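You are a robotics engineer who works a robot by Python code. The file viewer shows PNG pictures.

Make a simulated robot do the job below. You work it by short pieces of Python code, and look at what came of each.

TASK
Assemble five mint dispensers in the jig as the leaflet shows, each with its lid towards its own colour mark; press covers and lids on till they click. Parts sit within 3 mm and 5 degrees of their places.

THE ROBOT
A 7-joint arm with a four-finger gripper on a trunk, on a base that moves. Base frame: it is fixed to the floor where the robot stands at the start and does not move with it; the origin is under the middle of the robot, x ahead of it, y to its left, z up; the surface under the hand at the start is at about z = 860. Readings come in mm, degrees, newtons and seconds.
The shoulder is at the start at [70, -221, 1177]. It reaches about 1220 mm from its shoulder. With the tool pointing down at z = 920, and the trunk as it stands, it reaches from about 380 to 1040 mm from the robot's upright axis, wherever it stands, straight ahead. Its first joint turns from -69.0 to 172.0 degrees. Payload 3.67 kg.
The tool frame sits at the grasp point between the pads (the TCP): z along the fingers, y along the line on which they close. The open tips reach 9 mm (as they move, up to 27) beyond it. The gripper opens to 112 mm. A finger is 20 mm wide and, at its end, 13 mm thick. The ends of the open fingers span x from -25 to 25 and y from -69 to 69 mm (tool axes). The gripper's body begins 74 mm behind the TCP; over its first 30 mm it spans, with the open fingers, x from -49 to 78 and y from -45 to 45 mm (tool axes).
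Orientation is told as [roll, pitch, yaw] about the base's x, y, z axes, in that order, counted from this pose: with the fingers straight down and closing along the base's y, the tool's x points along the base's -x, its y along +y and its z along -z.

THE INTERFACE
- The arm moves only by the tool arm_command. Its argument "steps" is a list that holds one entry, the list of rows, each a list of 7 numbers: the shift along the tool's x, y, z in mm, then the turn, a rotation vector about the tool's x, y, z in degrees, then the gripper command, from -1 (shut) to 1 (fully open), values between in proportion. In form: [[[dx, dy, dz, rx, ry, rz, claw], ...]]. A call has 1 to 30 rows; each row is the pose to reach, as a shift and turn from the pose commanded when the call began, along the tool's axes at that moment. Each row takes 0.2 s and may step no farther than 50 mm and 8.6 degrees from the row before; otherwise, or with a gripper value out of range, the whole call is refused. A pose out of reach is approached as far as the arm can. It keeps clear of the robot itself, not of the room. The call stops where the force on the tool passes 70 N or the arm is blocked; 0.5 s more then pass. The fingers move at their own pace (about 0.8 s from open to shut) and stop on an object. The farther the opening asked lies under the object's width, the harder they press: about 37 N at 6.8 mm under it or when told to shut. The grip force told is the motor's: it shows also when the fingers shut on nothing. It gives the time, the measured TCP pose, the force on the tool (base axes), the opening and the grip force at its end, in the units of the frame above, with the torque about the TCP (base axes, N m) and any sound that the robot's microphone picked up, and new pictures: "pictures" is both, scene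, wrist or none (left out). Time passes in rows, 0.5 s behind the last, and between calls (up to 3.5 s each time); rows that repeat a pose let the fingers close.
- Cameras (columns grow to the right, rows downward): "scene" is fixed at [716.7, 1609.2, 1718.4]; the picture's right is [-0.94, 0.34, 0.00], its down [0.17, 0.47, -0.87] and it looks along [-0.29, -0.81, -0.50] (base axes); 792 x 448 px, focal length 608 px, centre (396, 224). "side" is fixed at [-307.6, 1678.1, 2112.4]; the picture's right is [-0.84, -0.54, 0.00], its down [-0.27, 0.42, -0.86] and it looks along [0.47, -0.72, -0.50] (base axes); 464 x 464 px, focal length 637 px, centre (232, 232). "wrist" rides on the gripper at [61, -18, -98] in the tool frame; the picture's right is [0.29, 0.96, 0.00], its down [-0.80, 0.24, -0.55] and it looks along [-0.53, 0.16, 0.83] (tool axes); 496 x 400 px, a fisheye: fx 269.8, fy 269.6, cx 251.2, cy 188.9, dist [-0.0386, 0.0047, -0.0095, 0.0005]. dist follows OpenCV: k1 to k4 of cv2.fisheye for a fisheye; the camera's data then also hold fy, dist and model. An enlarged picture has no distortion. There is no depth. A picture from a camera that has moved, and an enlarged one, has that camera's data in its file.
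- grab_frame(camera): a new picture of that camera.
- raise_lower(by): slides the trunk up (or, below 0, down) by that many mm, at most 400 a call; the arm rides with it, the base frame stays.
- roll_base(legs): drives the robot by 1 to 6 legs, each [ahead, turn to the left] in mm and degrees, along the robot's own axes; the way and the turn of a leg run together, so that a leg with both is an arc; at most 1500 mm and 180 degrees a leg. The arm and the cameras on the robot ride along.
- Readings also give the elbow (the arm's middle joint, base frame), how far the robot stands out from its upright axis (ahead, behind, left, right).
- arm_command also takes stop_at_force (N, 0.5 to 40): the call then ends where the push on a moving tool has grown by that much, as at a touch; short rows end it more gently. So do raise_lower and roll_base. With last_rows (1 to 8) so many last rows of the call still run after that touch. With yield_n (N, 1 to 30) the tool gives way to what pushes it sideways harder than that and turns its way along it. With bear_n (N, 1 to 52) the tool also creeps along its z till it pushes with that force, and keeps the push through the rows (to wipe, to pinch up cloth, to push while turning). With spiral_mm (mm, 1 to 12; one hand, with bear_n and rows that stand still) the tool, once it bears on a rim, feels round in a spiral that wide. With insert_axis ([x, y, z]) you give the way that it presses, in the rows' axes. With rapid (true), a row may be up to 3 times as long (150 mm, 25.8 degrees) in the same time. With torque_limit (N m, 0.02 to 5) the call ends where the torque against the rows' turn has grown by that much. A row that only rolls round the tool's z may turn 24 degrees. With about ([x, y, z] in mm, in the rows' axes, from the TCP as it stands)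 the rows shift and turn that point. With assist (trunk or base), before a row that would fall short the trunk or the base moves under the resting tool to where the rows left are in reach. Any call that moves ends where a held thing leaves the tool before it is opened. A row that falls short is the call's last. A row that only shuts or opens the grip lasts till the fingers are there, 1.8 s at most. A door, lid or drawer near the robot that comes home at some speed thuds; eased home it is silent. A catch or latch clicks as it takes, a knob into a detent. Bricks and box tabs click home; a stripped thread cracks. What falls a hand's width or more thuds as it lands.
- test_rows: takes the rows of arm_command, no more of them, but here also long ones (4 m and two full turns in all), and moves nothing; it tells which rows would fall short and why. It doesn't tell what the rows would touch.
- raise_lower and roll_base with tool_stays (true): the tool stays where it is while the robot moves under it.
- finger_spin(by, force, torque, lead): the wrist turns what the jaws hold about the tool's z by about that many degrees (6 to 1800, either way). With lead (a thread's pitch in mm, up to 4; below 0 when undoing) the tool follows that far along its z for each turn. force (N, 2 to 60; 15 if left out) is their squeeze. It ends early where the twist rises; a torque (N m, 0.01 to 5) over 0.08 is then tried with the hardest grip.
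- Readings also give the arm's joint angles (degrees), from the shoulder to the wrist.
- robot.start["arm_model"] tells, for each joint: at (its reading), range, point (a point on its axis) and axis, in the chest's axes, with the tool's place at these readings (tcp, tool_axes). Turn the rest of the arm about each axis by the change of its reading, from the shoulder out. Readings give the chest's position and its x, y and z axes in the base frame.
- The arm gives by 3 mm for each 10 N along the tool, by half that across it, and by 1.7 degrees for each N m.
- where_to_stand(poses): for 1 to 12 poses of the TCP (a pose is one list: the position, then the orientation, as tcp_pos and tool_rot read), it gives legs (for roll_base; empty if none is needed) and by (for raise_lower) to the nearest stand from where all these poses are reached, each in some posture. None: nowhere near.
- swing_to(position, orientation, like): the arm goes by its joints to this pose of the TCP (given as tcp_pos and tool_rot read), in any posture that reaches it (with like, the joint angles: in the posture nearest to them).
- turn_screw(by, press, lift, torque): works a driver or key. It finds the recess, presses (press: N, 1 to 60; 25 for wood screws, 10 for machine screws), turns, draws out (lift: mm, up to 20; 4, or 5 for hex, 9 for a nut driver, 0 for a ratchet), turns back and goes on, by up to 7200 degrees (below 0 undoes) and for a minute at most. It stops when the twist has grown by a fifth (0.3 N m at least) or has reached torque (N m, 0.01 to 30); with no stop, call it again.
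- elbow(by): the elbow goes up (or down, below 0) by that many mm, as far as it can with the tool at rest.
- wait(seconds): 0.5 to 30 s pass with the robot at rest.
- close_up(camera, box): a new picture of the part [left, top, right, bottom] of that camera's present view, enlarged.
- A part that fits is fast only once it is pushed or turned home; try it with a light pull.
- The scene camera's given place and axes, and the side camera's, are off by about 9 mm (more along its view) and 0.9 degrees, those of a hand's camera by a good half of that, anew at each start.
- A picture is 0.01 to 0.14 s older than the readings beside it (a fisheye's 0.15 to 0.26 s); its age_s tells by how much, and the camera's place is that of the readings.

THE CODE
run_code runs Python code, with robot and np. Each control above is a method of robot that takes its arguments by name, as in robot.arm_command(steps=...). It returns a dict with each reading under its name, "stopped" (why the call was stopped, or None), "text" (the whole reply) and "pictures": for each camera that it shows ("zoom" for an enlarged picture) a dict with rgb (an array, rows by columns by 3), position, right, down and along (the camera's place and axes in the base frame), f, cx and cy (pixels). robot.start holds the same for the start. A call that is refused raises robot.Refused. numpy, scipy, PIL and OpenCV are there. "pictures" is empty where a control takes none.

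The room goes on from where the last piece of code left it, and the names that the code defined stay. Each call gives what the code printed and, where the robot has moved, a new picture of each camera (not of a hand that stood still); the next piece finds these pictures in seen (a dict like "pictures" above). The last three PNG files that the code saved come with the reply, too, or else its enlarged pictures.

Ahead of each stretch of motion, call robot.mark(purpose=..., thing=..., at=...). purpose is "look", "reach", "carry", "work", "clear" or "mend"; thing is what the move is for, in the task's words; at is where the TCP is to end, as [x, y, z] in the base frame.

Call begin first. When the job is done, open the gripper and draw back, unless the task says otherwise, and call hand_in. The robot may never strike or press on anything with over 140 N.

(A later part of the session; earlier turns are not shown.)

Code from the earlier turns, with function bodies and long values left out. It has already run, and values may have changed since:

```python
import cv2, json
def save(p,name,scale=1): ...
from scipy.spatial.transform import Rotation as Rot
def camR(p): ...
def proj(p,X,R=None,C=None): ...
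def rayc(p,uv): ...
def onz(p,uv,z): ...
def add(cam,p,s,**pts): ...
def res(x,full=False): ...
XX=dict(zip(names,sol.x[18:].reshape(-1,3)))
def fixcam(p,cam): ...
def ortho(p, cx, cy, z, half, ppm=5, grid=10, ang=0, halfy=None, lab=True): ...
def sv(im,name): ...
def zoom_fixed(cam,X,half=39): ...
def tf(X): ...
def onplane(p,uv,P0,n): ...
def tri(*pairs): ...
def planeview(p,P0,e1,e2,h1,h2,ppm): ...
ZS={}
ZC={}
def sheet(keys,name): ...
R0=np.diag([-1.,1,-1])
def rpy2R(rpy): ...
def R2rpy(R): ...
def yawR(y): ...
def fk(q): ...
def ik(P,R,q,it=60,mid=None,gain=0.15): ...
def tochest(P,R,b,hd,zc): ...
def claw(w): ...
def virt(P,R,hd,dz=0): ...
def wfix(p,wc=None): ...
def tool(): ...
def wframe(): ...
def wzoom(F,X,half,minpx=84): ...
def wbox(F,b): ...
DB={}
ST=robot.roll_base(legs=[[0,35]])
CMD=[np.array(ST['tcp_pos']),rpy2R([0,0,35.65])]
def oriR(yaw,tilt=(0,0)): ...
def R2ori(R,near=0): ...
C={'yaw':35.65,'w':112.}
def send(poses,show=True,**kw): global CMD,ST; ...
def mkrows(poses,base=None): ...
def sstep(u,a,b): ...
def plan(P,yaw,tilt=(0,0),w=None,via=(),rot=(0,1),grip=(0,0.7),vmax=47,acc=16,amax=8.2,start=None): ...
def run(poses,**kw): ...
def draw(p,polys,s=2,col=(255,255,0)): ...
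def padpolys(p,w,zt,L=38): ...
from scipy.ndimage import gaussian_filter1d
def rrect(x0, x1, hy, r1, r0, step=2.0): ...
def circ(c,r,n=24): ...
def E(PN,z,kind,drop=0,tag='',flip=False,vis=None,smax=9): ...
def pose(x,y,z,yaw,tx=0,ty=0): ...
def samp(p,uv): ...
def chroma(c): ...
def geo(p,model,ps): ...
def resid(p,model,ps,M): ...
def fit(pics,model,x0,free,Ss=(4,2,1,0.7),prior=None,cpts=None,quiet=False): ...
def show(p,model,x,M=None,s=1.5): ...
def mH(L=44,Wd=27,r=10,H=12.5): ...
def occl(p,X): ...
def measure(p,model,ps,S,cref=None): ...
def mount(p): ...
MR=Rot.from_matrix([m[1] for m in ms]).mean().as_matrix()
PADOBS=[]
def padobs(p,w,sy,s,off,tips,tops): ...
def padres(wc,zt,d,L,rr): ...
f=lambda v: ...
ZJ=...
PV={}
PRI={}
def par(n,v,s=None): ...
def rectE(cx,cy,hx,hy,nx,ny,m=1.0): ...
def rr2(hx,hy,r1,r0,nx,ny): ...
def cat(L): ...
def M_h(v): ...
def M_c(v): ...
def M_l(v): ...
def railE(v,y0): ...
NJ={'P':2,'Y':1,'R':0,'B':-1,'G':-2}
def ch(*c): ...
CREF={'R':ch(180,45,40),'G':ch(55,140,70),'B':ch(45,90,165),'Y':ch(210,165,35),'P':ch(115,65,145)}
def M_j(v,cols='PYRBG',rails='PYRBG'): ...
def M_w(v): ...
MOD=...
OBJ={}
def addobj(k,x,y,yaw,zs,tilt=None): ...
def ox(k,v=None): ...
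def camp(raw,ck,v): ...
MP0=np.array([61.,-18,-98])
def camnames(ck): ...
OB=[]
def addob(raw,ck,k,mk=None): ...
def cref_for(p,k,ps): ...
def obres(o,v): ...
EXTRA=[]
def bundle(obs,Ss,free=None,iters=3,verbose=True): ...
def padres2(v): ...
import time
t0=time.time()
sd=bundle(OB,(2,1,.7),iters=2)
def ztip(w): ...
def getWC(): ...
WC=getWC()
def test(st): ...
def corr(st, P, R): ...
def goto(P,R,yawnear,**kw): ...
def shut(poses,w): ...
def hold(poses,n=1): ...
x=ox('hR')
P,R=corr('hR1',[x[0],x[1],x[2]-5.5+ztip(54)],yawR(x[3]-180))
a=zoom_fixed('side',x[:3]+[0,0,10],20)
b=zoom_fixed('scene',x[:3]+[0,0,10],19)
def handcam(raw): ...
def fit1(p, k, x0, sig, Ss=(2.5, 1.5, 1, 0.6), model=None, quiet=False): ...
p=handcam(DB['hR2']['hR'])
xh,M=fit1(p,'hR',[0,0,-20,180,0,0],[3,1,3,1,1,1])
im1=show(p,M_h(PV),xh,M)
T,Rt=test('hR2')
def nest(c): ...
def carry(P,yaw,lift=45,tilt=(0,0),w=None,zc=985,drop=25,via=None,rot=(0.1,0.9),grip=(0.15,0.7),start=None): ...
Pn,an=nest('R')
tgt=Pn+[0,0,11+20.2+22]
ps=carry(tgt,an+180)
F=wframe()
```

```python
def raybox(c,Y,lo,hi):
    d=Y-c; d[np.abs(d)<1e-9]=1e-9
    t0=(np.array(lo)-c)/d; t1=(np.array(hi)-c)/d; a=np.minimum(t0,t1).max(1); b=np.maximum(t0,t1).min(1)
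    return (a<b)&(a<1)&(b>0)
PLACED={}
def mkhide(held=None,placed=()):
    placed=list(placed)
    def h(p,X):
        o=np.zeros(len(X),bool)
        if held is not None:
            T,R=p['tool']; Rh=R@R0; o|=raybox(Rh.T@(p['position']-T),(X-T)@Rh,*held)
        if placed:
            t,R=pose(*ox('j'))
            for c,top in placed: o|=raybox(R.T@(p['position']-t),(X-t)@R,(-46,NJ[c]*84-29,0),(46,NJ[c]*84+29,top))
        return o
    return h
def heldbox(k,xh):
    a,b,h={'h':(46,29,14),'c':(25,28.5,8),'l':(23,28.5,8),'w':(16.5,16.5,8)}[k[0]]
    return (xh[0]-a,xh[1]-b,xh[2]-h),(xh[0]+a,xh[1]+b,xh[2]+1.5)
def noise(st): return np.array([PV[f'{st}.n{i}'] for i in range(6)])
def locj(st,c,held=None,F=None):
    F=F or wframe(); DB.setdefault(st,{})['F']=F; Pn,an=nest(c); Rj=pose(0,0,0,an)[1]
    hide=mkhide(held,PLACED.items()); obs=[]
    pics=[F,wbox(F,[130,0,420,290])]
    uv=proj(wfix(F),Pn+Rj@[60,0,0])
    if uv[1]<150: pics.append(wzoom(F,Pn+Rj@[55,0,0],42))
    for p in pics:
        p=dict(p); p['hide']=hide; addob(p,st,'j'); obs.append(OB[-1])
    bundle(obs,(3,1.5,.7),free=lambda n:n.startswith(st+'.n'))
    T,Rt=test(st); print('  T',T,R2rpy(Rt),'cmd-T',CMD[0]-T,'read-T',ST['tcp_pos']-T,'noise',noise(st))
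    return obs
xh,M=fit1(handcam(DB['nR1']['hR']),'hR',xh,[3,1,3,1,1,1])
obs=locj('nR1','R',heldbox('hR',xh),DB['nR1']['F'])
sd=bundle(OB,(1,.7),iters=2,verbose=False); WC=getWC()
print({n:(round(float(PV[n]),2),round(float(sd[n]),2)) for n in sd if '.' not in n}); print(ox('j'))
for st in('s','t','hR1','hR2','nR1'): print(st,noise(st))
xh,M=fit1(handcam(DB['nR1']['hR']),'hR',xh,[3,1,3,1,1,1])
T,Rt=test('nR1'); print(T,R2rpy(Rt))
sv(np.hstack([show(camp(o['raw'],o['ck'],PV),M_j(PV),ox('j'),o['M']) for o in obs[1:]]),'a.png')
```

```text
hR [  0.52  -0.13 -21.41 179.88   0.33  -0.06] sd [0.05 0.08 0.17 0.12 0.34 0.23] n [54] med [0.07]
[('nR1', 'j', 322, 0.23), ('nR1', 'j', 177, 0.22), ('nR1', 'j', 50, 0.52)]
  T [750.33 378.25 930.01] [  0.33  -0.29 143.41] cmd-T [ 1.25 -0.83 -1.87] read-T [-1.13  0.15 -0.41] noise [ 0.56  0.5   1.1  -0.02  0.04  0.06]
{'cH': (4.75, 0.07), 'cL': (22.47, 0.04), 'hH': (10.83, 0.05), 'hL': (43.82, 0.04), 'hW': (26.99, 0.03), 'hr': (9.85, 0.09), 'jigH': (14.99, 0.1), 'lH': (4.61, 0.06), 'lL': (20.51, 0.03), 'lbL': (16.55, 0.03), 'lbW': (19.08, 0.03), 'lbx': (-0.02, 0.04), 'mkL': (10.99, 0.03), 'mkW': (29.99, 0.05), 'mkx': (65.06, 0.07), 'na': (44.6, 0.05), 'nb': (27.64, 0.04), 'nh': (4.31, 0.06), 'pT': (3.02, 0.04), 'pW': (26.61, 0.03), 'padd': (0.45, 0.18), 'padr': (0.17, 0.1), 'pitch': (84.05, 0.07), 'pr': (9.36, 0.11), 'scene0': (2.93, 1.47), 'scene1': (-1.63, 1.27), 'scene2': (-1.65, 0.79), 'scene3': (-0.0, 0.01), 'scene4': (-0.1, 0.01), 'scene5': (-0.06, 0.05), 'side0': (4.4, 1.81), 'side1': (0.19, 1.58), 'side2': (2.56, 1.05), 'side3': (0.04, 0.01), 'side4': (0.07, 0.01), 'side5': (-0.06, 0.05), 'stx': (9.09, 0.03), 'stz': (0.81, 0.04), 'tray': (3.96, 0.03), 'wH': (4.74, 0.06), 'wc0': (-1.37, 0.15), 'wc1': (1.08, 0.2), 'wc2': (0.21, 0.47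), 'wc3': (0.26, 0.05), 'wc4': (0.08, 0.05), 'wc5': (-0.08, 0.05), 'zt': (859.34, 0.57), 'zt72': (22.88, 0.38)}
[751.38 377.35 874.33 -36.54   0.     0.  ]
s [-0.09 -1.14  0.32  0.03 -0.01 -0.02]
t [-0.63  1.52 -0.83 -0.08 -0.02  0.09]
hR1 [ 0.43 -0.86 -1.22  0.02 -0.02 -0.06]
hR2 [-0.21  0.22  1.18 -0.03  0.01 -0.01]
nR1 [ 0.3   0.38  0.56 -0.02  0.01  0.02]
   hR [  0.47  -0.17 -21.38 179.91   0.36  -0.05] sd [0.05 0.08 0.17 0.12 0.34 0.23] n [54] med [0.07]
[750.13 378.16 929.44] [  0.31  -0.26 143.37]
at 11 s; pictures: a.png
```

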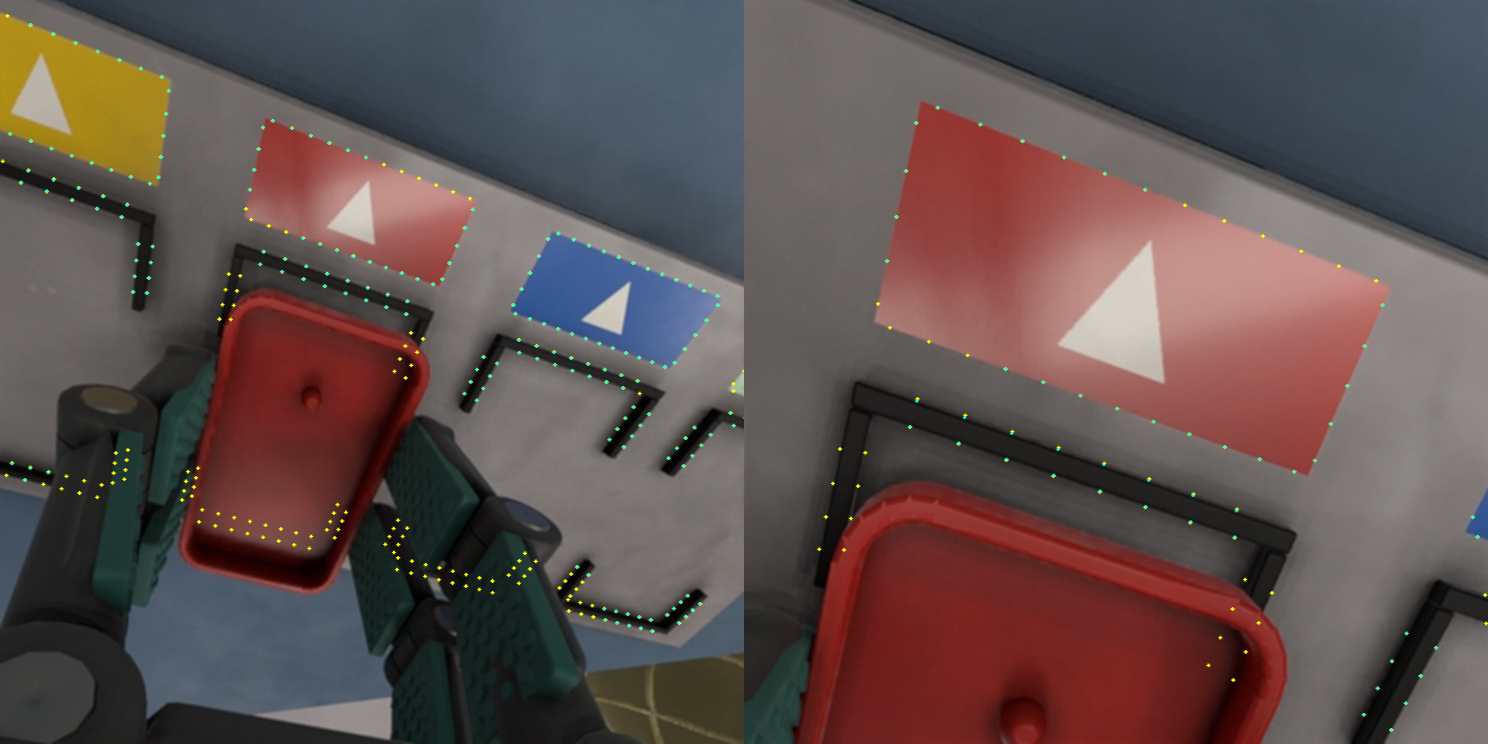

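```python
def place_cmd(st,xh,Pw,aw,level=0.7):
    # commanded pose that puts the held part (xh in the hand) at Pw with yaw aw
    T,Rt=test(st); th,Rh=pose(*xh); Rw=pose(0,0,0,aw)[1]
    Hd=Rw@Rh.T; H0=Rt@R0                      # wanted and present hand frames
    dv=Rot.from_matrix(Hd@H0.T).as_rotvec(); dv[:2]*=level; dR=Rot.from_rotvec(dv).as_matrix()
    Pt=np.array(Pw)-dR@H0@th
    return CMD[0]+Pt-T,dR@CMD[1]
def descend(P,R,w=None,h=10,vmax=12,acc=5,**kw):
    d=CMD[0][2]-P[2]; h=min(h,max(d-1,0.5)); up=-R[:,2]
    return goto(P,R,C['yaw'],w=w,via=[P+up*min(d,h+8),P+up*h] if d>h+2 else [P+up*d*.7],rot=(0,.5),vmax=vmax,acc=acc,**kw)
Pn,an=nest('R'); P,R=place_cmd('nR1',xh,Pn+[0,0,10.7],an,level=0.5); print(P-CMD[0],R2rpy(R))
run(hold(descend(P,R),2))
obs=locj('nR2','R',heldbox('hR',xh)); p=wzoom(DB['nR2']['F'],Pn+[0,0,11],58)
xh2,M=fit1(handcam(p),'hR',xh,[3,1,3,1,1,1]); T,Rt=test('nR2'); t,Rj=pose(*ox('j'))
print('housing in nest frame',Rj.T@(T+Rt@R0@xh2[:3]-Pn))
a=zoom_fixed('side',Pn+[0,0,10],22); b=zoom_fixed('scene',Pn+[0,0,10],21)
sv(np.hstack([p['rgb'],np.pad(a['rgb'],((16,16),(0,0),(0,0))),np.pad(b['rgb'][:,120:670],((24,24),(0,0),(0,0)))]),'a.png')
```

```text
[  1.55  -1.25 -23.02] [ -0.33   0.15 143.64]
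t 12.6 n 6 tcp [752.8, 377.5, 911.3] [-1.0, 0.0, 143.4] cmd-meas [ 0.33 -1.33 -6.18] F [-1.2, -2.4, 11.1] T [0.19, -0.06, -0.01] w 54.1 21.6 q [128   4  14  89 -20 -41 -86] | mean force: [-2.09, -2.08, 11.39] joints allow a turn about the tool's z of: [140.0, -110.0]
[('nR2', 'j', 296, 0.25), ('nR2', 'j', 156, 0.19), ('nR2', 'j', 46, 0.3)]
  T [752.45 377.78 911.18] [ -0.94  -0.07 143.33] cmd-T [ 0.68 -1.62 -6.07] read-T [ 0.35 -0.28  0.12] noise [-0.24 -0.96  0.39  0.06 -0.06  0.02]
   hR [  0.55   0.13 -20.68 180.13  -0.62  -0.06] sd [0.05 0.08 0.16 0.12 0.32 0.23] n [56] med [0.14]
housing in nest frame [ 0.03  1.19 16.17]
at 13 s; pictures: scene, wrist, side, a.png
```

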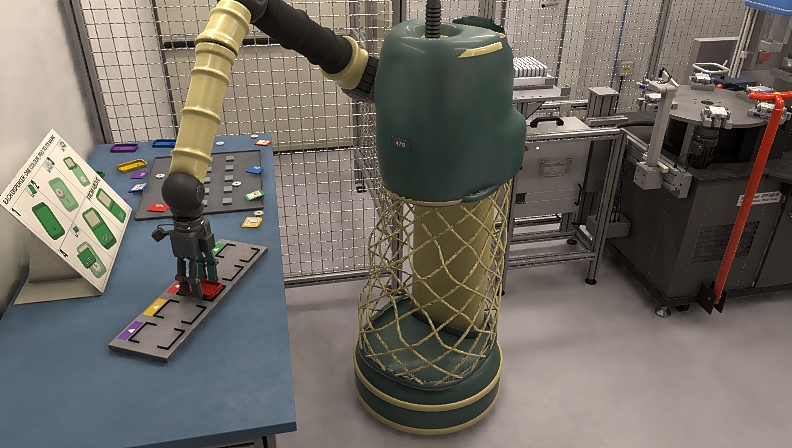

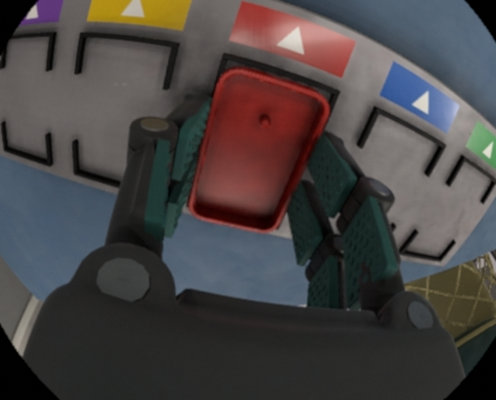

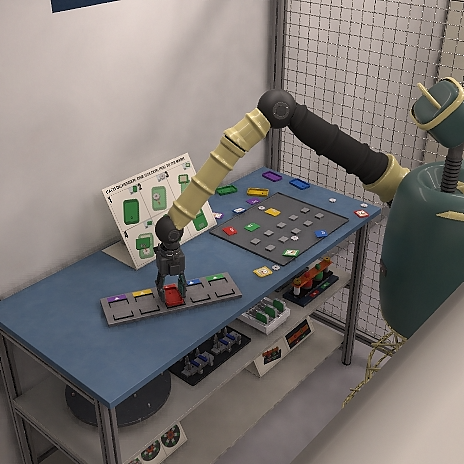

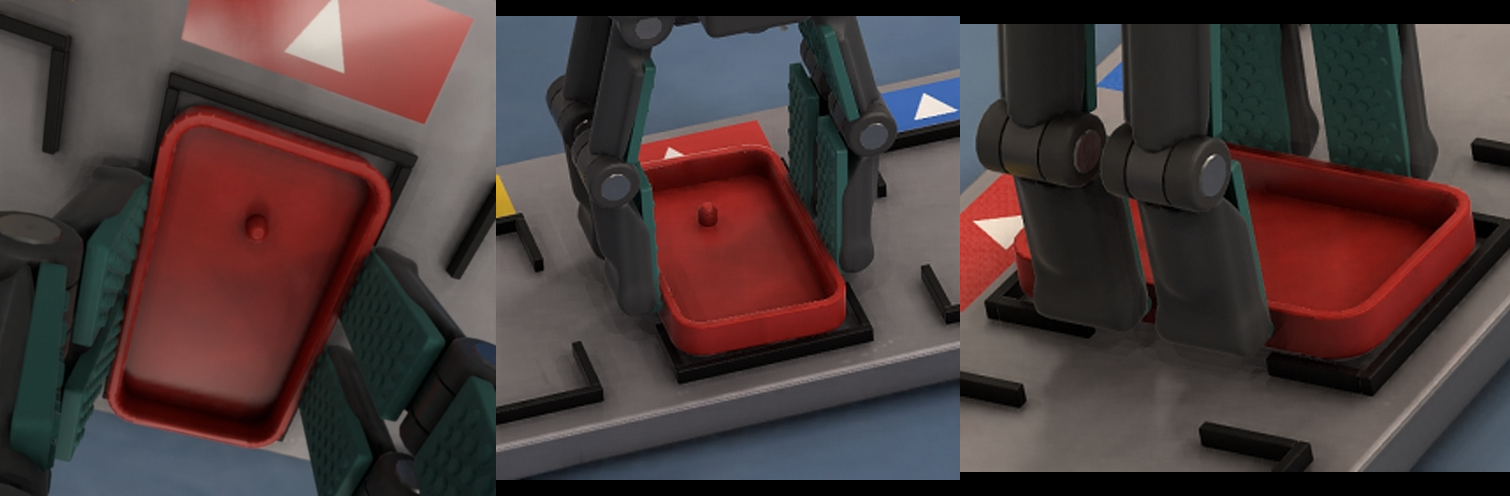

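```python
TRK=[]
ey_=Rj[:,1]; ex_=Rj[:,0]
Pc=CMD[0].copy(); Rc=Rot.from_rotvec([0.5,0.05,0.05],degrees=True).as_matrix()@CMD[1]; yw=C['yaw']
P1=Pc-1.4*ey_
robot.mark(purpose='mend',thing='red housing',at=list(map(float,Pn+[0,0,32])))
run([(Pc+[0,0,3.5]-.3*ey_,Rc,49,yw),(P1+[0,0,5],Rc,49,yw),(P1+[0,0,4],Rc,49,yw),(P1+[0,0,1.5],Rc,49,yw),(P1,Rc,49,yw),(P1,Rc,49,yw),(P1,Rc,49,yw)])
def rel(st,c,k,xh):
    Pn,an=nest(c); Rj=pose(0,0,0,an)[1]; T,Rt=test(st); Rw=Rj.T@Rt@R0@pose(*xh)[1]
    out=np.r_[Rj.T@(T+Rt@R0@xh[:3]-Pn),Rot.from_matrix(Rw).as_euler('xyz',degrees=True)]; print('  in nest frame',out); return out
obs=locj('nR3','R',heldbox('hR',xh)); p=wzoom(DB['nR3']['F'],Pn+[0,0,11],58)
xh2,M=fit1(handcam(p),'hR',xh,[3,1,3,1,1,1]); rel('nR3','R','hR',xh2)
def tri3(p,X,h=22):
    a=zoom_fixed('side',X,h); b=zoom_fixed('scene',X,h-1)
    return np.hstack([p['rgb'],np.pad(a['rgb'],((16,16),(0,0),(0,0))),np.pad(b['rgb'][:,120:670],((24,24),(0,0),(0,0)))])
sv(tri3(p,Pn+[0,0,10]),'a.png')
```

```text
t 14.1 n 7 tcp [750.5, 376.8, 909.0] [-0.6, -0.1, 143.7] cmd-meas [ 1.79 -1.76 -3.88] F [1.4, -0.7, 4.9] T [-0.17, -0.04, 0.01] w 54.1 22.2 q [128   4  14  89 -21 -41 -86] | mean force: [2.31, -1.47, 5.04] joints allow a turn about the tool's z of: [140.0, -110.0]
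[('nR3', 'j', 283, 0.24), ('nR3', 'j', 156, 0.16), ('nR3', 'j', 51, 0.32)]
  T [751.11 376.45 907.77] [ -0.59  -0.15 143.69] cmd-T [ 1.18 -1.41 -2.65] read-T [-0.61  0.35  1.23] noise [-0.36 -1.03 -0.22  0.03 -0.04 -0.04]
   hR [  0.66  -0.11 -20.44 179.93  -1.15  -0.08] sd [0.05 0.08 0.18 0.12 0.34 0.24] n [54] med [0.19]
  in nest frame [-0.39 -0.57 13.    1.74  0.23  0.17]
at 14 s; pictures: scene, wrist, side, a.png
```

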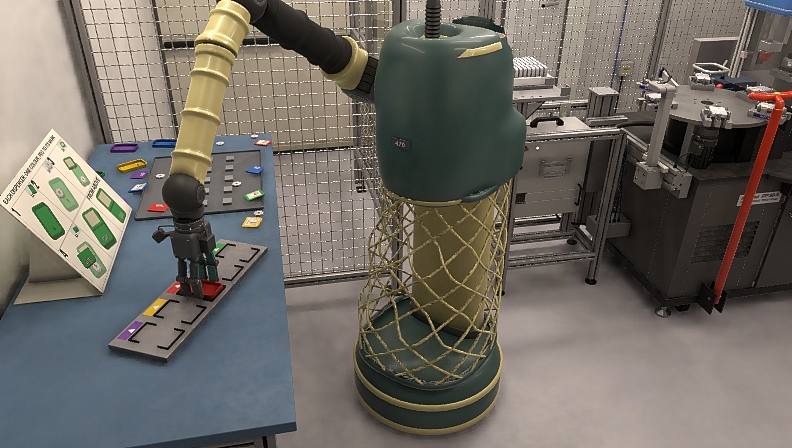

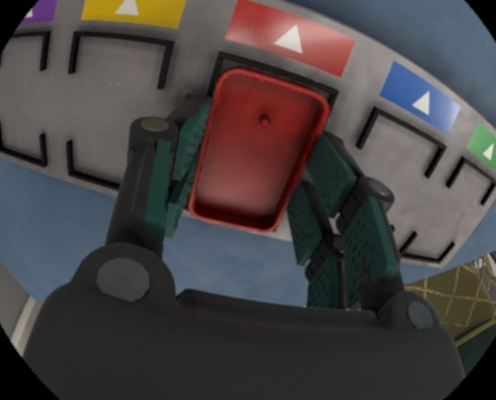

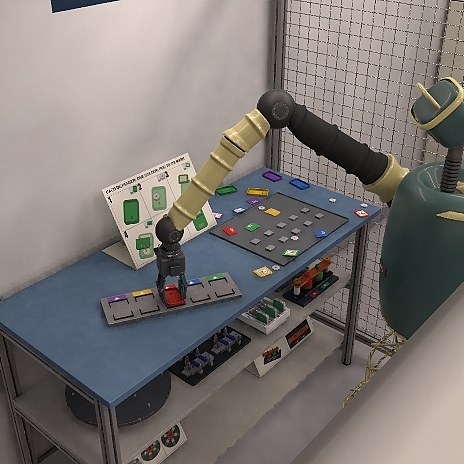

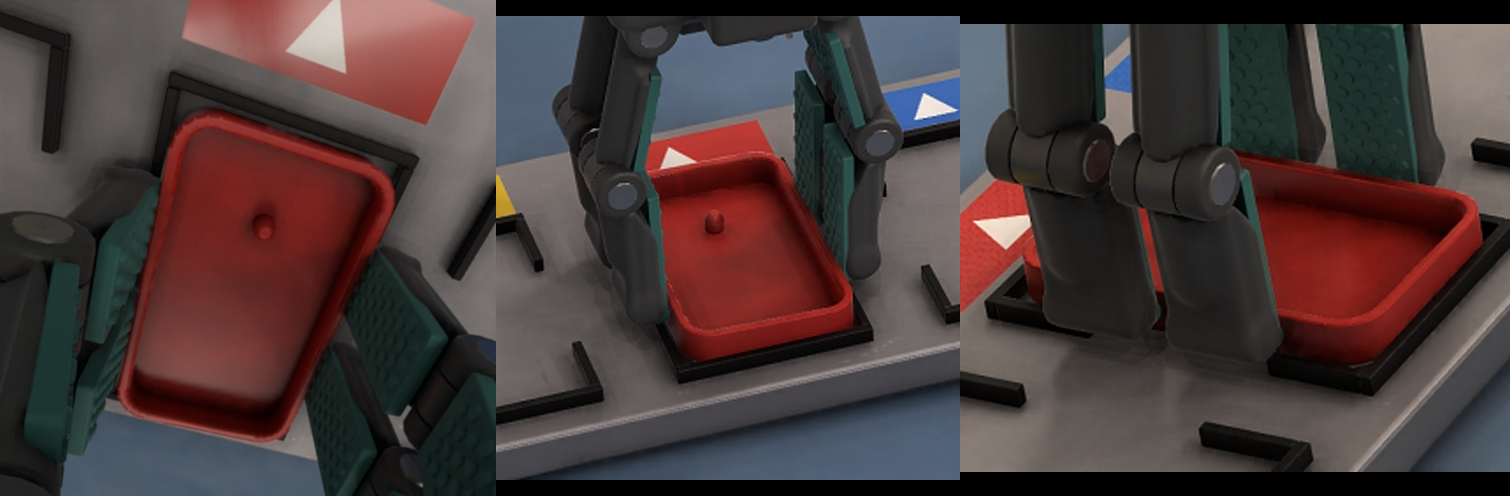

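```python
def release(w,up=35,pre=0):
    P,R,yw=CMD[0].copy(),CMD[1],C['yaw']
    ps=[(P+[0,0,pre],R,w,yw)]
    return ps+plan(P+[0,0,up],yw,R2ori(R,yw)[1],w,start=ps[0],vmax=25,acc=9)
robot.mark(purpose='clear',thing='red housing',at=list(map(float,CMD[0]+[0,0,35])))
run(release(64))
PLACED['R']=13
def housing(st,c,quiet=False):
    Pn,an=nest(c); p=wzoom(DB[st]['F'],Pn+[0,0,12],56); q=camp(p,st,PV)
    x,M=fit1(q,'h'+c,[*Pn[:2],Pn[2]+12,an,0,0],[2,2,2,2,1,1],model=[E(rr2(PV['hL'],PV['hW'],PV['hr'],PV['hr'],24,14),0,'col',vis='away'),E(rr2(PV['hL']-3,PV['hW']-3,7,7,24,14),0,'dark',vis='away',smax=1)][:1]+[E(rr2(PV['hL'],PV['hW'],PV['hr'],PV['hr'],24,14),0,'col',vis='face',drop=PV['hH']-3,smax=1.5)][:0],quiet=quiet)
    return x,M,q
obs=locj('nR4','R'); x,M,q=housing('nR4','R'); print(Rj.T@(x[:3]-Pn),x[3]-an)
def peg_ortho(q,c,z,half=14,ppm=24):
    Pn,an=nest(c); X=Pn+pose(0,0,0,an)[1]@[22,0,0]; return ortho(q,X[0],X[1],Pn[2]+z,half,ppm,2,ang=an)
pg=camp(wzoom(DB['nR4']['F'],Pn+Rj@[22,0,9],14),'nR4',PV); DB['nR4']['pg']=pg
sv(np.hstack([ortho(q,Pn[0],Pn[1],Pn[2]+12,56,6,5,ang=an,halfy=40),peg_ortho(pg,'R',9)]),'a.png')
a=zoom_fixed('side',Pn+[0,0,8],17); b=zoom_fixed('scene',Pn+[0,0,8],17); DB['nR4']['sd']=a; DB['nR4']['sc']=b
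sv(np.hstack([a['rgb'][8:-8],b['rgb']]),'b.png')
```

```text
t 16.3 n 5 tcp [752.6, 377.9, 941.6] [-0.6, -0.1, 143.7] cmd-meas [-0.31 -2.86 -1.48] F [0.2, 0.9, 0.8] T [0.01, -0.04, 0.03] w 63.5 0.1 q [130   4  15  89 -20 -44 -87] | joints allow a turn about the tool's z of: [130.0, -110.0]
[('nR4', 'j', 315, 0.23), ('nR4', 'j', 183, 0.18), ('nR4', 'j', 45, 0.26)]
  T [751.49 376.91 941.08] [ -0.45  -0.1  143.64] cmd-T [ 0.8  -1.87 -0.96] read-T [1.11 0.99 0.52] noise [ 0.07 -0.69  0.61  0.03 -0.03  0.01]
   hR [751.02 377.12 886.45 -36.32   0.22   0.31] sd [0.13 0.09 0.18 0.09 0.34 0.39] n [77] med [0.14]
[-0.15 -0.4  12.12] 0.2269357465066264
at 16 s; pictures: scene, wrist, side, a.png, b.png
```

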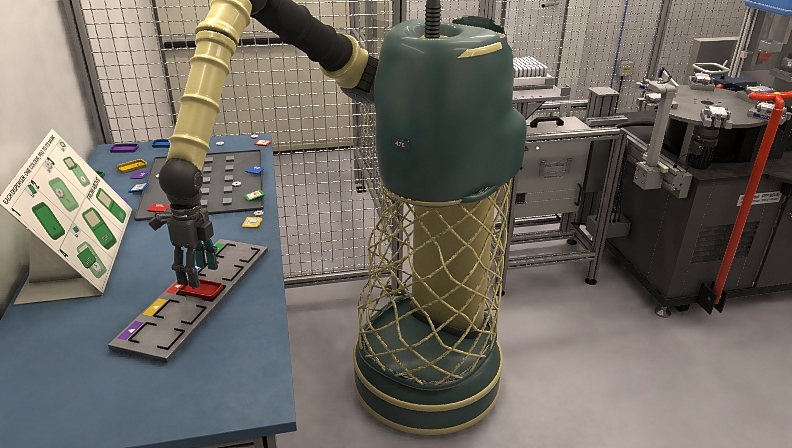

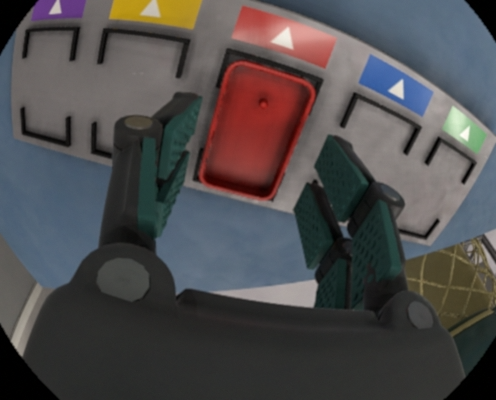

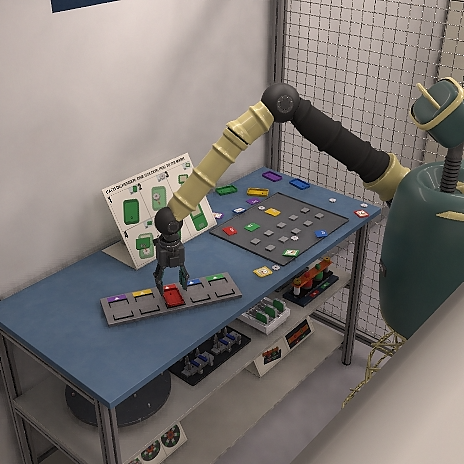

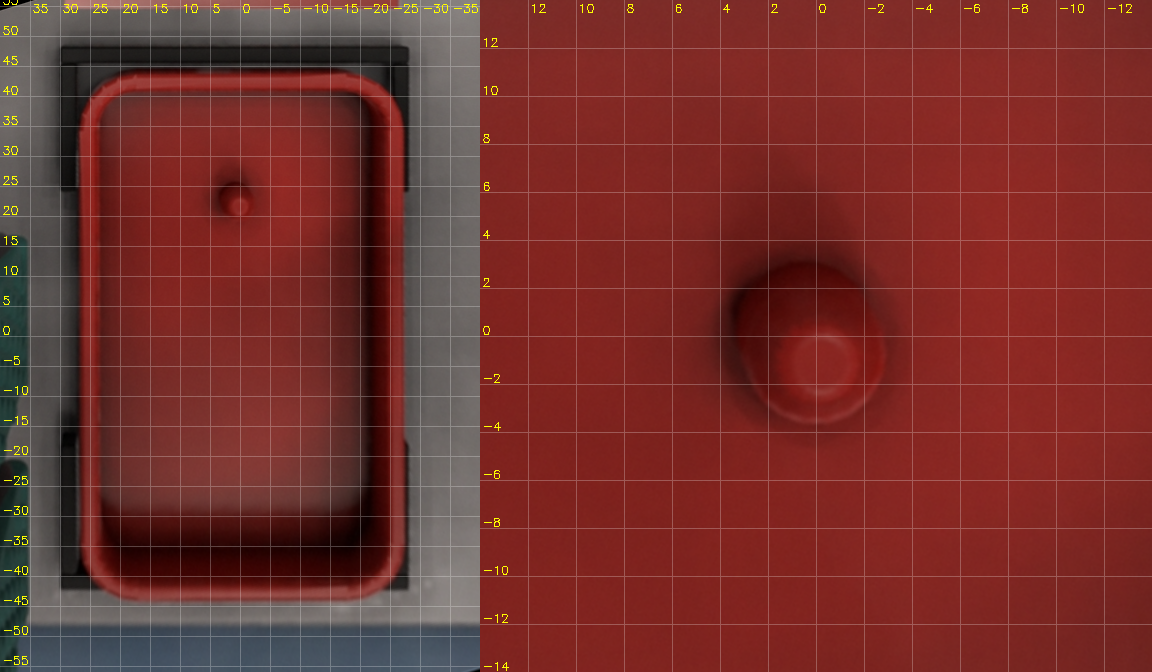

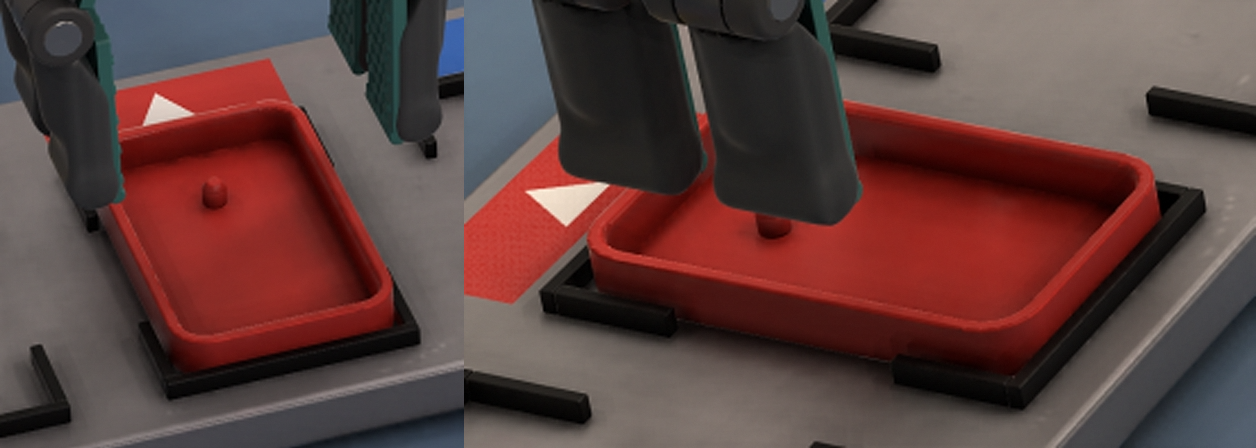

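```python
HOUS={'R':x.copy()}
def ring(q,X,rs,n=360):
    th=np.radians(np.arange(n)*360/n); P=np.array(X)+np.stack([np.outer(np.cos(th),rs),np.outer(np.sin(th),rs),np.zeros((n,len(rs)))],-1)
    return th,samp(q,proj(q,P)).mean(-1)
def phase(q,X):
    th,L=ring(q,X,np.array([12.8,13.2,13.6])); return np.degrees(np.angle((L.mean(1)*np.exp(8j*th)).sum()))/8
q=camp(DB['s']['w1'],'s',PV); X=ox('w1')[:3]; ph=phase(q,X); rs=np.arange(10,17,.05); th,L=ring(q,X,rs)
rr_=rs[np.gradient(gaussian_filter1d(L,2,axis=1),axis=1).argmin(1)]
u=np.abs((np.degrees(th)-ph+22.5)%45-22.5); prof=[np.median(rr_[np.abs(u-a)<1.3]) for a in np.arange(0,22.6,2.5)]; print(ph,np.array(prof))
def starE():
    A=np.arange(0,22.6,2.5); P=[];N=[]
    def pt(a): r=np.interp(abs(a),A,prof); return r*np.array([np.cos(np.radians(a)),np.sin(np.radians(a))])
    for k in range(8):
        Rk=Rot.from_euler('z',45*k,degrees=True).as_matrix()[:2,:2]
        for a in(-15,-11,-7,0,7,11,15):
            t=pt(a+3)-pt(a-3); t/=np.linalg.norm(t); P.append(Rk@pt(a)); N.append(Rk@[t[1],-t[0]])
    return np.array(P),np.array(N)
STAR=starE()
def M_w(v):
    e=E(circ((0,0),3.5,24),0,'dark',smax=2.5); e['thr']=0.1
    f=E(STAR,0,'bright',smax=1.2); f['thr']=0.08; return [e,f]
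MOD['w']=(M_w,[])
for o in OB:
    if o['k'][0]=='w' and o['ck']=='side':
        a=phase(camp(o['raw'],o['ck'],PV),ox(o['k'])[:3]); par(o['k']+'.a',a,4)
for o in OB:
    if o['k'][0]=='w': o['fn']=M_w
bundle([o for o in OB if o['k'][0]=='w'],(1.2,.7),free=lambda n:n[0]=='w' and ('.' in n or n=='wH'))
for k in('w1','w2','w3','w4','wt'): print(k,ox(k))
GONE={'hR'}
def carry(P,yaw,lift=40,tilt=(0,0),w=None,zc=985,drop=45,via=None,rot=None,grip=(0.15,0.7),start=None):
    p0=CMD[0] if start is None else np.array(start[0]); P=np.array(P,float)
    sh=np.array([184,-141.]); d=np.linalg.norm(P[:2]-p0[:2]); zc=max(zc,p0[2]+lift*.6,P[2]+drop)
    up=-oriR(yaw,tilt)[:,2]
    vs=[[p0[0],p0[1],p0[2]+lift]] if lift else []
    if via is None:
        m=(p0[:2]+P[:2])/2; rm=np.linalg.norm(m-sh)
        if rm<480 and d>150: m=sh+(m-sh)/rm*(480+(480-rm))
        via=[[*m,zc]] if d>100 else []
    vs+=list(via)+[P+up*(drop+12),P+up*drop*.55]
    L=np.linalg.norm(np.diff(np.array([p0,*vs,P]),axis=0),axis=1).sum()*.95
    rot=rot or (min(.2,lift*.5/L),1-min(.3,(drop+15)/L))
    for vm,ac in((47,15),(49.5,20),(49.5,30)):
        ps=plan(P,yaw,tilt,w,via=vs,rot=rot,grip=grip,vmax=vm,acc=ac,amax=8.2 if vm==47 else 8.5,start=start)
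        if len(ps)<=29: break
    return ps+[ps[-1]] if len(ps)<30 else ps
def chk(ps):
    t=robot.test_rows(steps=[mkrows(ps)])['text']
    if t!='every row is in reach': raise RuntimeError(t)
    return ps
x=ox('w1'); yw=x[3]+45
ps=chk(carry([x[0],x[1],x[2]+14+27],yw,lift=20,w=38))
robot.mark(purpose='reach',thing='wheel',at=[float(x[0]),float(x[1]),float(x[2]+24)])
run(ps)
def loc(st,must=None,F=None,held=None,maxn=5):
    F=F or wframe(); DB.setdefault(st,{})['F']=F; camnames(st); q=camp(F,st,PV); cand=[]
    for k in OBJ:
        if k in GONE or k=='j': continue
        X=ox(k)[:3]; uv=proj(q,X); d=np.linalg.norm(X-q['position'])
        ok=15<uv[0]<481 and 10<uv[1]<390 and np.hypot(uv[0]-251,uv[1]-189)<262 and not occl(q,X[None])[0] and d<480
        if ok or k==must: cand.append((0 if k==must else d,k))
    obs=[]
    for d,k in sorted(cand)[:maxn]:
        p=wzoom(F,ox(k)[:3],{'h':56,'c':38,'l':38,'w':21}[k[0]]); DB[st][k]=p
        if held is not None: p['hide']=mkhide(held)
        addob(p,st,k); obs.append(OB[-1])
    bundle(obs,(2.5,1.5,.7),free=lambda n:n.startswith(st+'.n'))
    ks=set(o['k'] for o in obs); allo=[o for o in OB if o['k'] in ks]
    sd=bundle(allo,(.7,),free=lambda n:n.startswith(st+'.n') or n.split('.')[0] in ks,verbose=False,iters=2)
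    T,Rt=test(st); print('  T',T,R2rpy(Rt),'cmd-T',CMD[0]-T,'read-T',ST['tcp_pos']-T,'noise',noise(st),'sd',np.array([sd[f'{st}.n{i}'] for i in range(3)]))
    return obs
obs=loc('w1a','w1'); print(ox('w1'))
sv(np.hstack([show(camp(o['raw'],o['ck'],PV),o['fn'](PV),ox(o['k']),o['M'],1) for o in obs[:3]]),'a.png')
```

```text
9.858131734138201 [14.35 14.2  14.   13.75 13.38 12.98 12.7  12.45 12.25 12.1 ]
[('s', 'w1', 80, 0.24), ('s', 'w3', 80, 0.16), ('s', 'wt', 80, 0.12), ('t', 'w4', 80, 0.1), ('side', 'w1', 80, 0.19), ('scene', 'w1', 80, 0.21), ('side', 'w2', 80, 0.15), ('scene', 'w2', 80, 0.18), ('side', 'w3', 80, 0.15), ('scene', 'w3', 80, 0.18), ('side', 'w4', 80, 0.12), ('scene', 'w4', 80, 0.15), ('side', 'wt', 80, 0.14), ('scene', 'wt', 80, 0.2)]
w1 [ 615.69 -549.97  864.08    9.82    0.      0.  ]
w2 [ 487.22 -579.33  864.08  -21.75    0.      0.  ]
w3 [ 601.82 -183.85  868.03   12.58    0.      0.  ]
w4 [565.64  24.72 864.08   3.89   0.     0.  ]
wt [ 826.89 -322.04  868.03  -16.85    0.      0.  ]
t 22.4 n 25 tcp [615.1, -547.1, 906.2] [0.0, 0.0, 54.7] cmd-meas [ 0.59 -2.87 -1.12] F [-0.2, -0.5, 0.2] T [0.02, 0.03, 0.0] w 38.3 0.0 q [ 158   37  -76  116   29  -27 -124] | joints allow a turn about the tool's z of: [330.0, -70.0]
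[('w1a', 'w1', 79, 0.55), ('w1a', 'w2', 80, 0.41), ('w1a', 'cR', 114, 0.89)]
  T [ 613.11 -548.84  905.28] [ 0.11  0.01 54.84] cmd-T [ 2.58 -1.13 -0.2 ] read-T [1.99 1.74 0.92] noise [-1.04 -1.47 -0.15 -0.04  0.09  0.01] sd [0.14 0.14 0.1 ]
[ 615.69 -549.97  864.08    9.95    0.      0.  ]
at 22 s; pictures: scene, wrist, side, a.png
```

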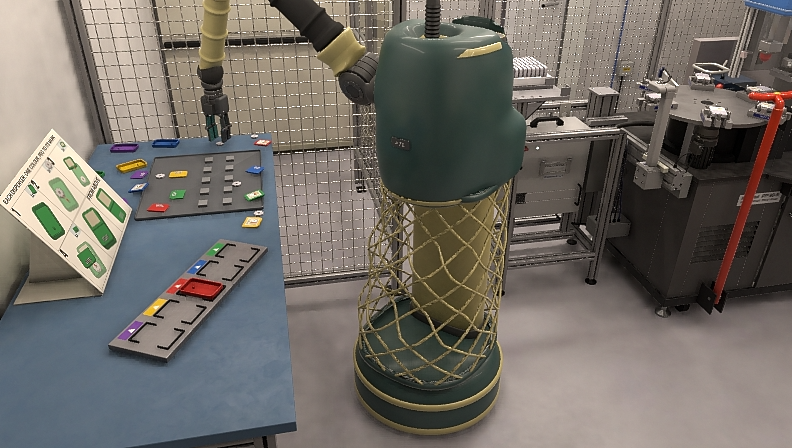

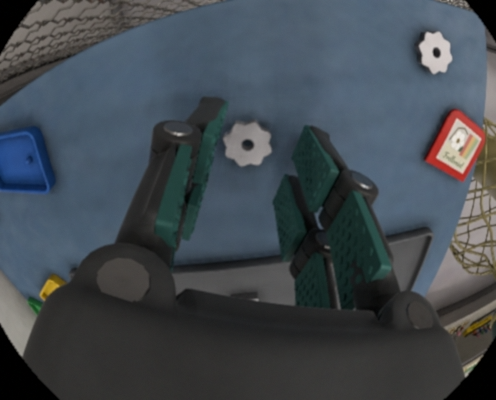

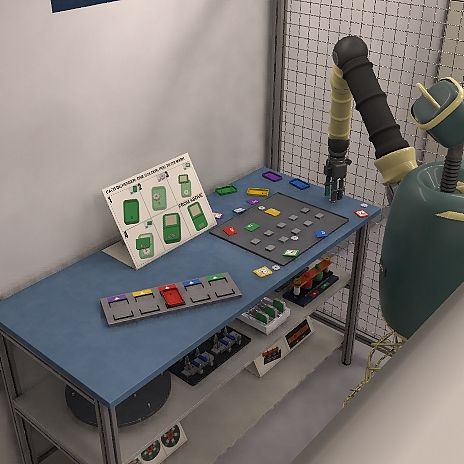

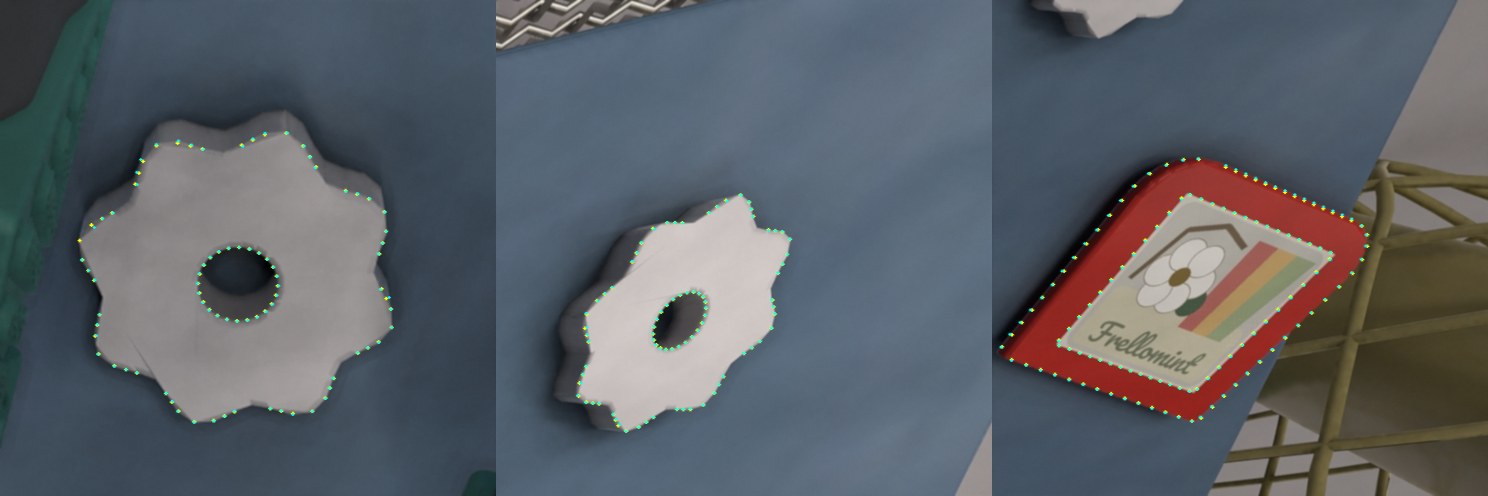

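```python
sd=bundle(OB,(.7,),iters=2,verbose=False); WC=getWC()
print({n:round(float(PV[n]),2) for n in sd if '.' not in n}); T,Rt=test('w1a'); print(T,noise('w1a'),ox('w1'),ox('j'))
F=DB['w1a']['F']; q=camp(DB['w1a']['w1'],'w1a',PV); x=ox('w1'); t,R=pose(*x)
def starpoly(dz):
    a=np.arange(0,360.1,2.5); r=np.interp(np.abs((a+22.5)%45-22.5),np.arange(0,22.6,2.5),prof)
    return t+np.c_[r*np.cos(np.radians(a)),r*np.sin(np.radians(a)),0*a+dz]@R.T
th=np.linspace(0,2*np.pi,40)
im1=draw(q,[starpoly(-6),t+np.c_[3.5*np.cos(th),3.5*np.sin(th),0*th-6]],1.6)
pz=wbox(F,[185,85,340,240]); DB['w1a']['pads']=pz; qz=camp(pz,'w1a',PV)
im2=draw(qz,padpolys(qz,38.3+2*PV['padd'],ztip(38.3)),1.6)
sv(np.hstack([im1,im2]),'a.png'); print(ztip(38.3))
```

```text
{'cH': 4.73, 'cL': 22.52, 'hH': 10.82, 'hL': 43.81, 'hW': 26.98, 'hr': 9.85, 'jigH': 14.98, 'lH': 4.63, 'lL': 20.51, 'lbL': 16.57, 'lbW': 19.08, 'lbx': -0.04, 'mkL': 10.99, 'mkW': 29.99, 'mkx': 65.12, 'na': 44.53, 'nb': 27.63, 'nh': 4.25, 'pT': 3.01, 'pW': 26.61, 'padd': 0.43, 'padr': 0.17, 'pitch': 84.03, 'pr': 9.47, 'scene0': 2.9, 'scene1': -1.62, 'scene2': -1.7, 'scene3': 0.0, 'scene4': -0.1, 'scene5': -0.06, 'side0': 4.5, 'side1': -0.16, 'side2': 2.25, 'side3': 0.05, 'side4': 0.07, 'side5': -0.05, 'stx': 9.08, 'stz': 0.81, 'tray': 3.94, 'wH': 4.75, 'wc0': -1.23, 'wc1': 1.22, 'wc2': 0.21, 'wc3': 0.31, 'wc4': 0.05, 'wc5': -0.1, 'zt': 859.36, 'zt72': 22.87}
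[ 613.42 -548.17  905.28] [-0.72 -0.85 -0.17 -0.02  0.09  0.02] [ 615.95 -549.28  864.11    9.96    0.      0.  ] [751.46 377.68 874.34 -36.53   0.     0.  ]
26.824484018941533
at 22 s; pictures: a.png
```

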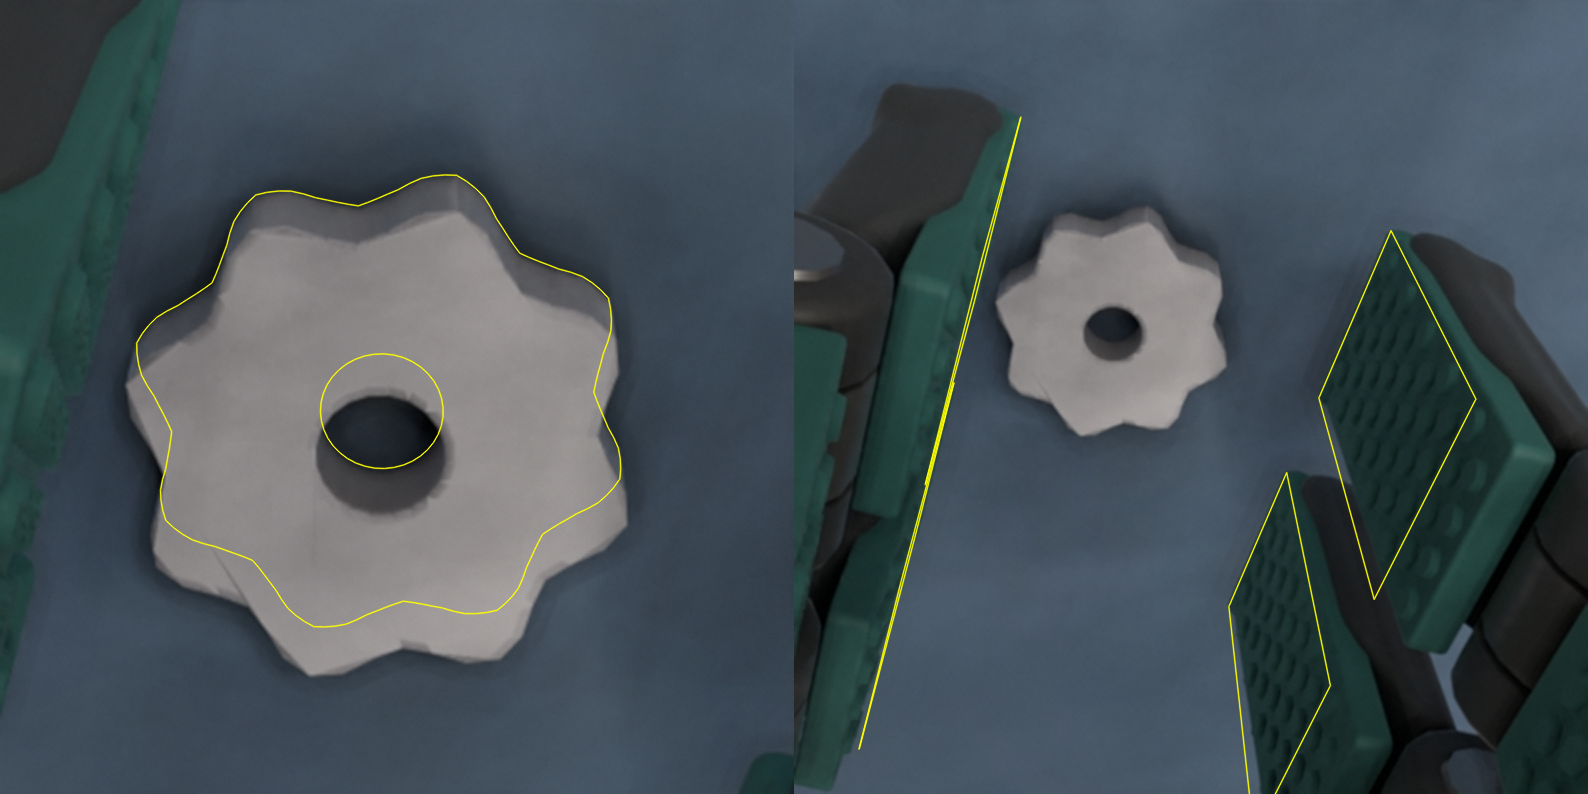

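```python
def grasp_cmd(st,P,Rw,level=0.0):
    T,Rt=test(st); dv=Rot.from_matrix(Rw@Rt.T).as_rotvec(); dv[:2]*=level
    return CMD[0]+np.array(P)-T,Rot.from_rotvec(dv).as_matrix()@CMD[1]
x=ox('w1'); P,R=grasp_cmd('w1a',[x[0],x[1],x[2]-2.8+26.9],yawR(x[3]+45)); print(P-CMD[0])
run(shut(hold(descend(P,R,w=36,h=6)),19))
def inhand(st,k,x0,sig=None,F=None):
    F=F or DB.get(st,{}).get('F') or wframe(); DB.setdefault(st,{})['F']=F; camnames(st)
    T,Rt=camp(F,st,PV)['tool']; uv=proj(handcam(F),np.array(x0[:3],float)); h={'h':112,'c':78,'l':75,'w':42}[k[0]]
    p=wbox(F,[int(uv[0]-h),max(0,int(uv[1]-h)),int(uv[0]+h),int(uv[1]+h)]); DB[st]['held']=p; q=handcam(p); q['w']=p['w']+(1.5 if k[0]=='w' else 0)
    x,M=fit1(q,k,x0,sig or [3,.5,2,2,1.5,2]); return x,show(q,MOD[k[0]][0](PV),x,M,1),p
xh,im,p=inhand('w1b','w1',[0,0,-24.1,0,0,0]); GONE.add('w1')
obs=loc('w1b',F=DB['w1b']['F'],held=heldbox('w',xh)); print('depth by table',26.9-(test('w1b')[0][2]-x[2]))
p2=dict(p); p2['rgb']=im; sv(tri3(p2,x[:3]+[0,0,5],12),'a.png')
```

```text
[  2.52  -1.11 -17.08]
t 25.0 n 6 tcp [616.5, -549.8, 890.0] [0.3, -0.1, 55.0] cmd-meas [ 1.71 -1.29 -2.  ] F [-0.4, 0.1, 0.0] T [0.01, -0.03, -0.01] w 24.1 21.8 q [ 158   38  -75  115   29  -26 -124] | mean force: [-0.14, -0.11, 0.11] joints allow a turn about the tool's z of: [330.0, -70.0]
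   w1 [ -0.26  -0.12 -24.73  -0.02  -0.21   0.35] sd [0.23 0.09 0.5  0.27 0.51 0.58] n [60] med [0.44]
[('w1b', 'w2', 80, 0.28), ('w1b', 'cR', 113, 0.97)]
  T [ 616.01 -549.99  888.95] [ 0.43 -0.07 54.79] cmd-T [ 2.2  -1.09 -0.94] read-T [0.49 0.19 1.05] noise [-1.23 -0.94  0.53 -0.01  0.08  0.05] sd [0.15 0.15 0.19]
depth by table 2.0597312072642566
at 25 s; pictures: scene, wrist, side, a.png
```

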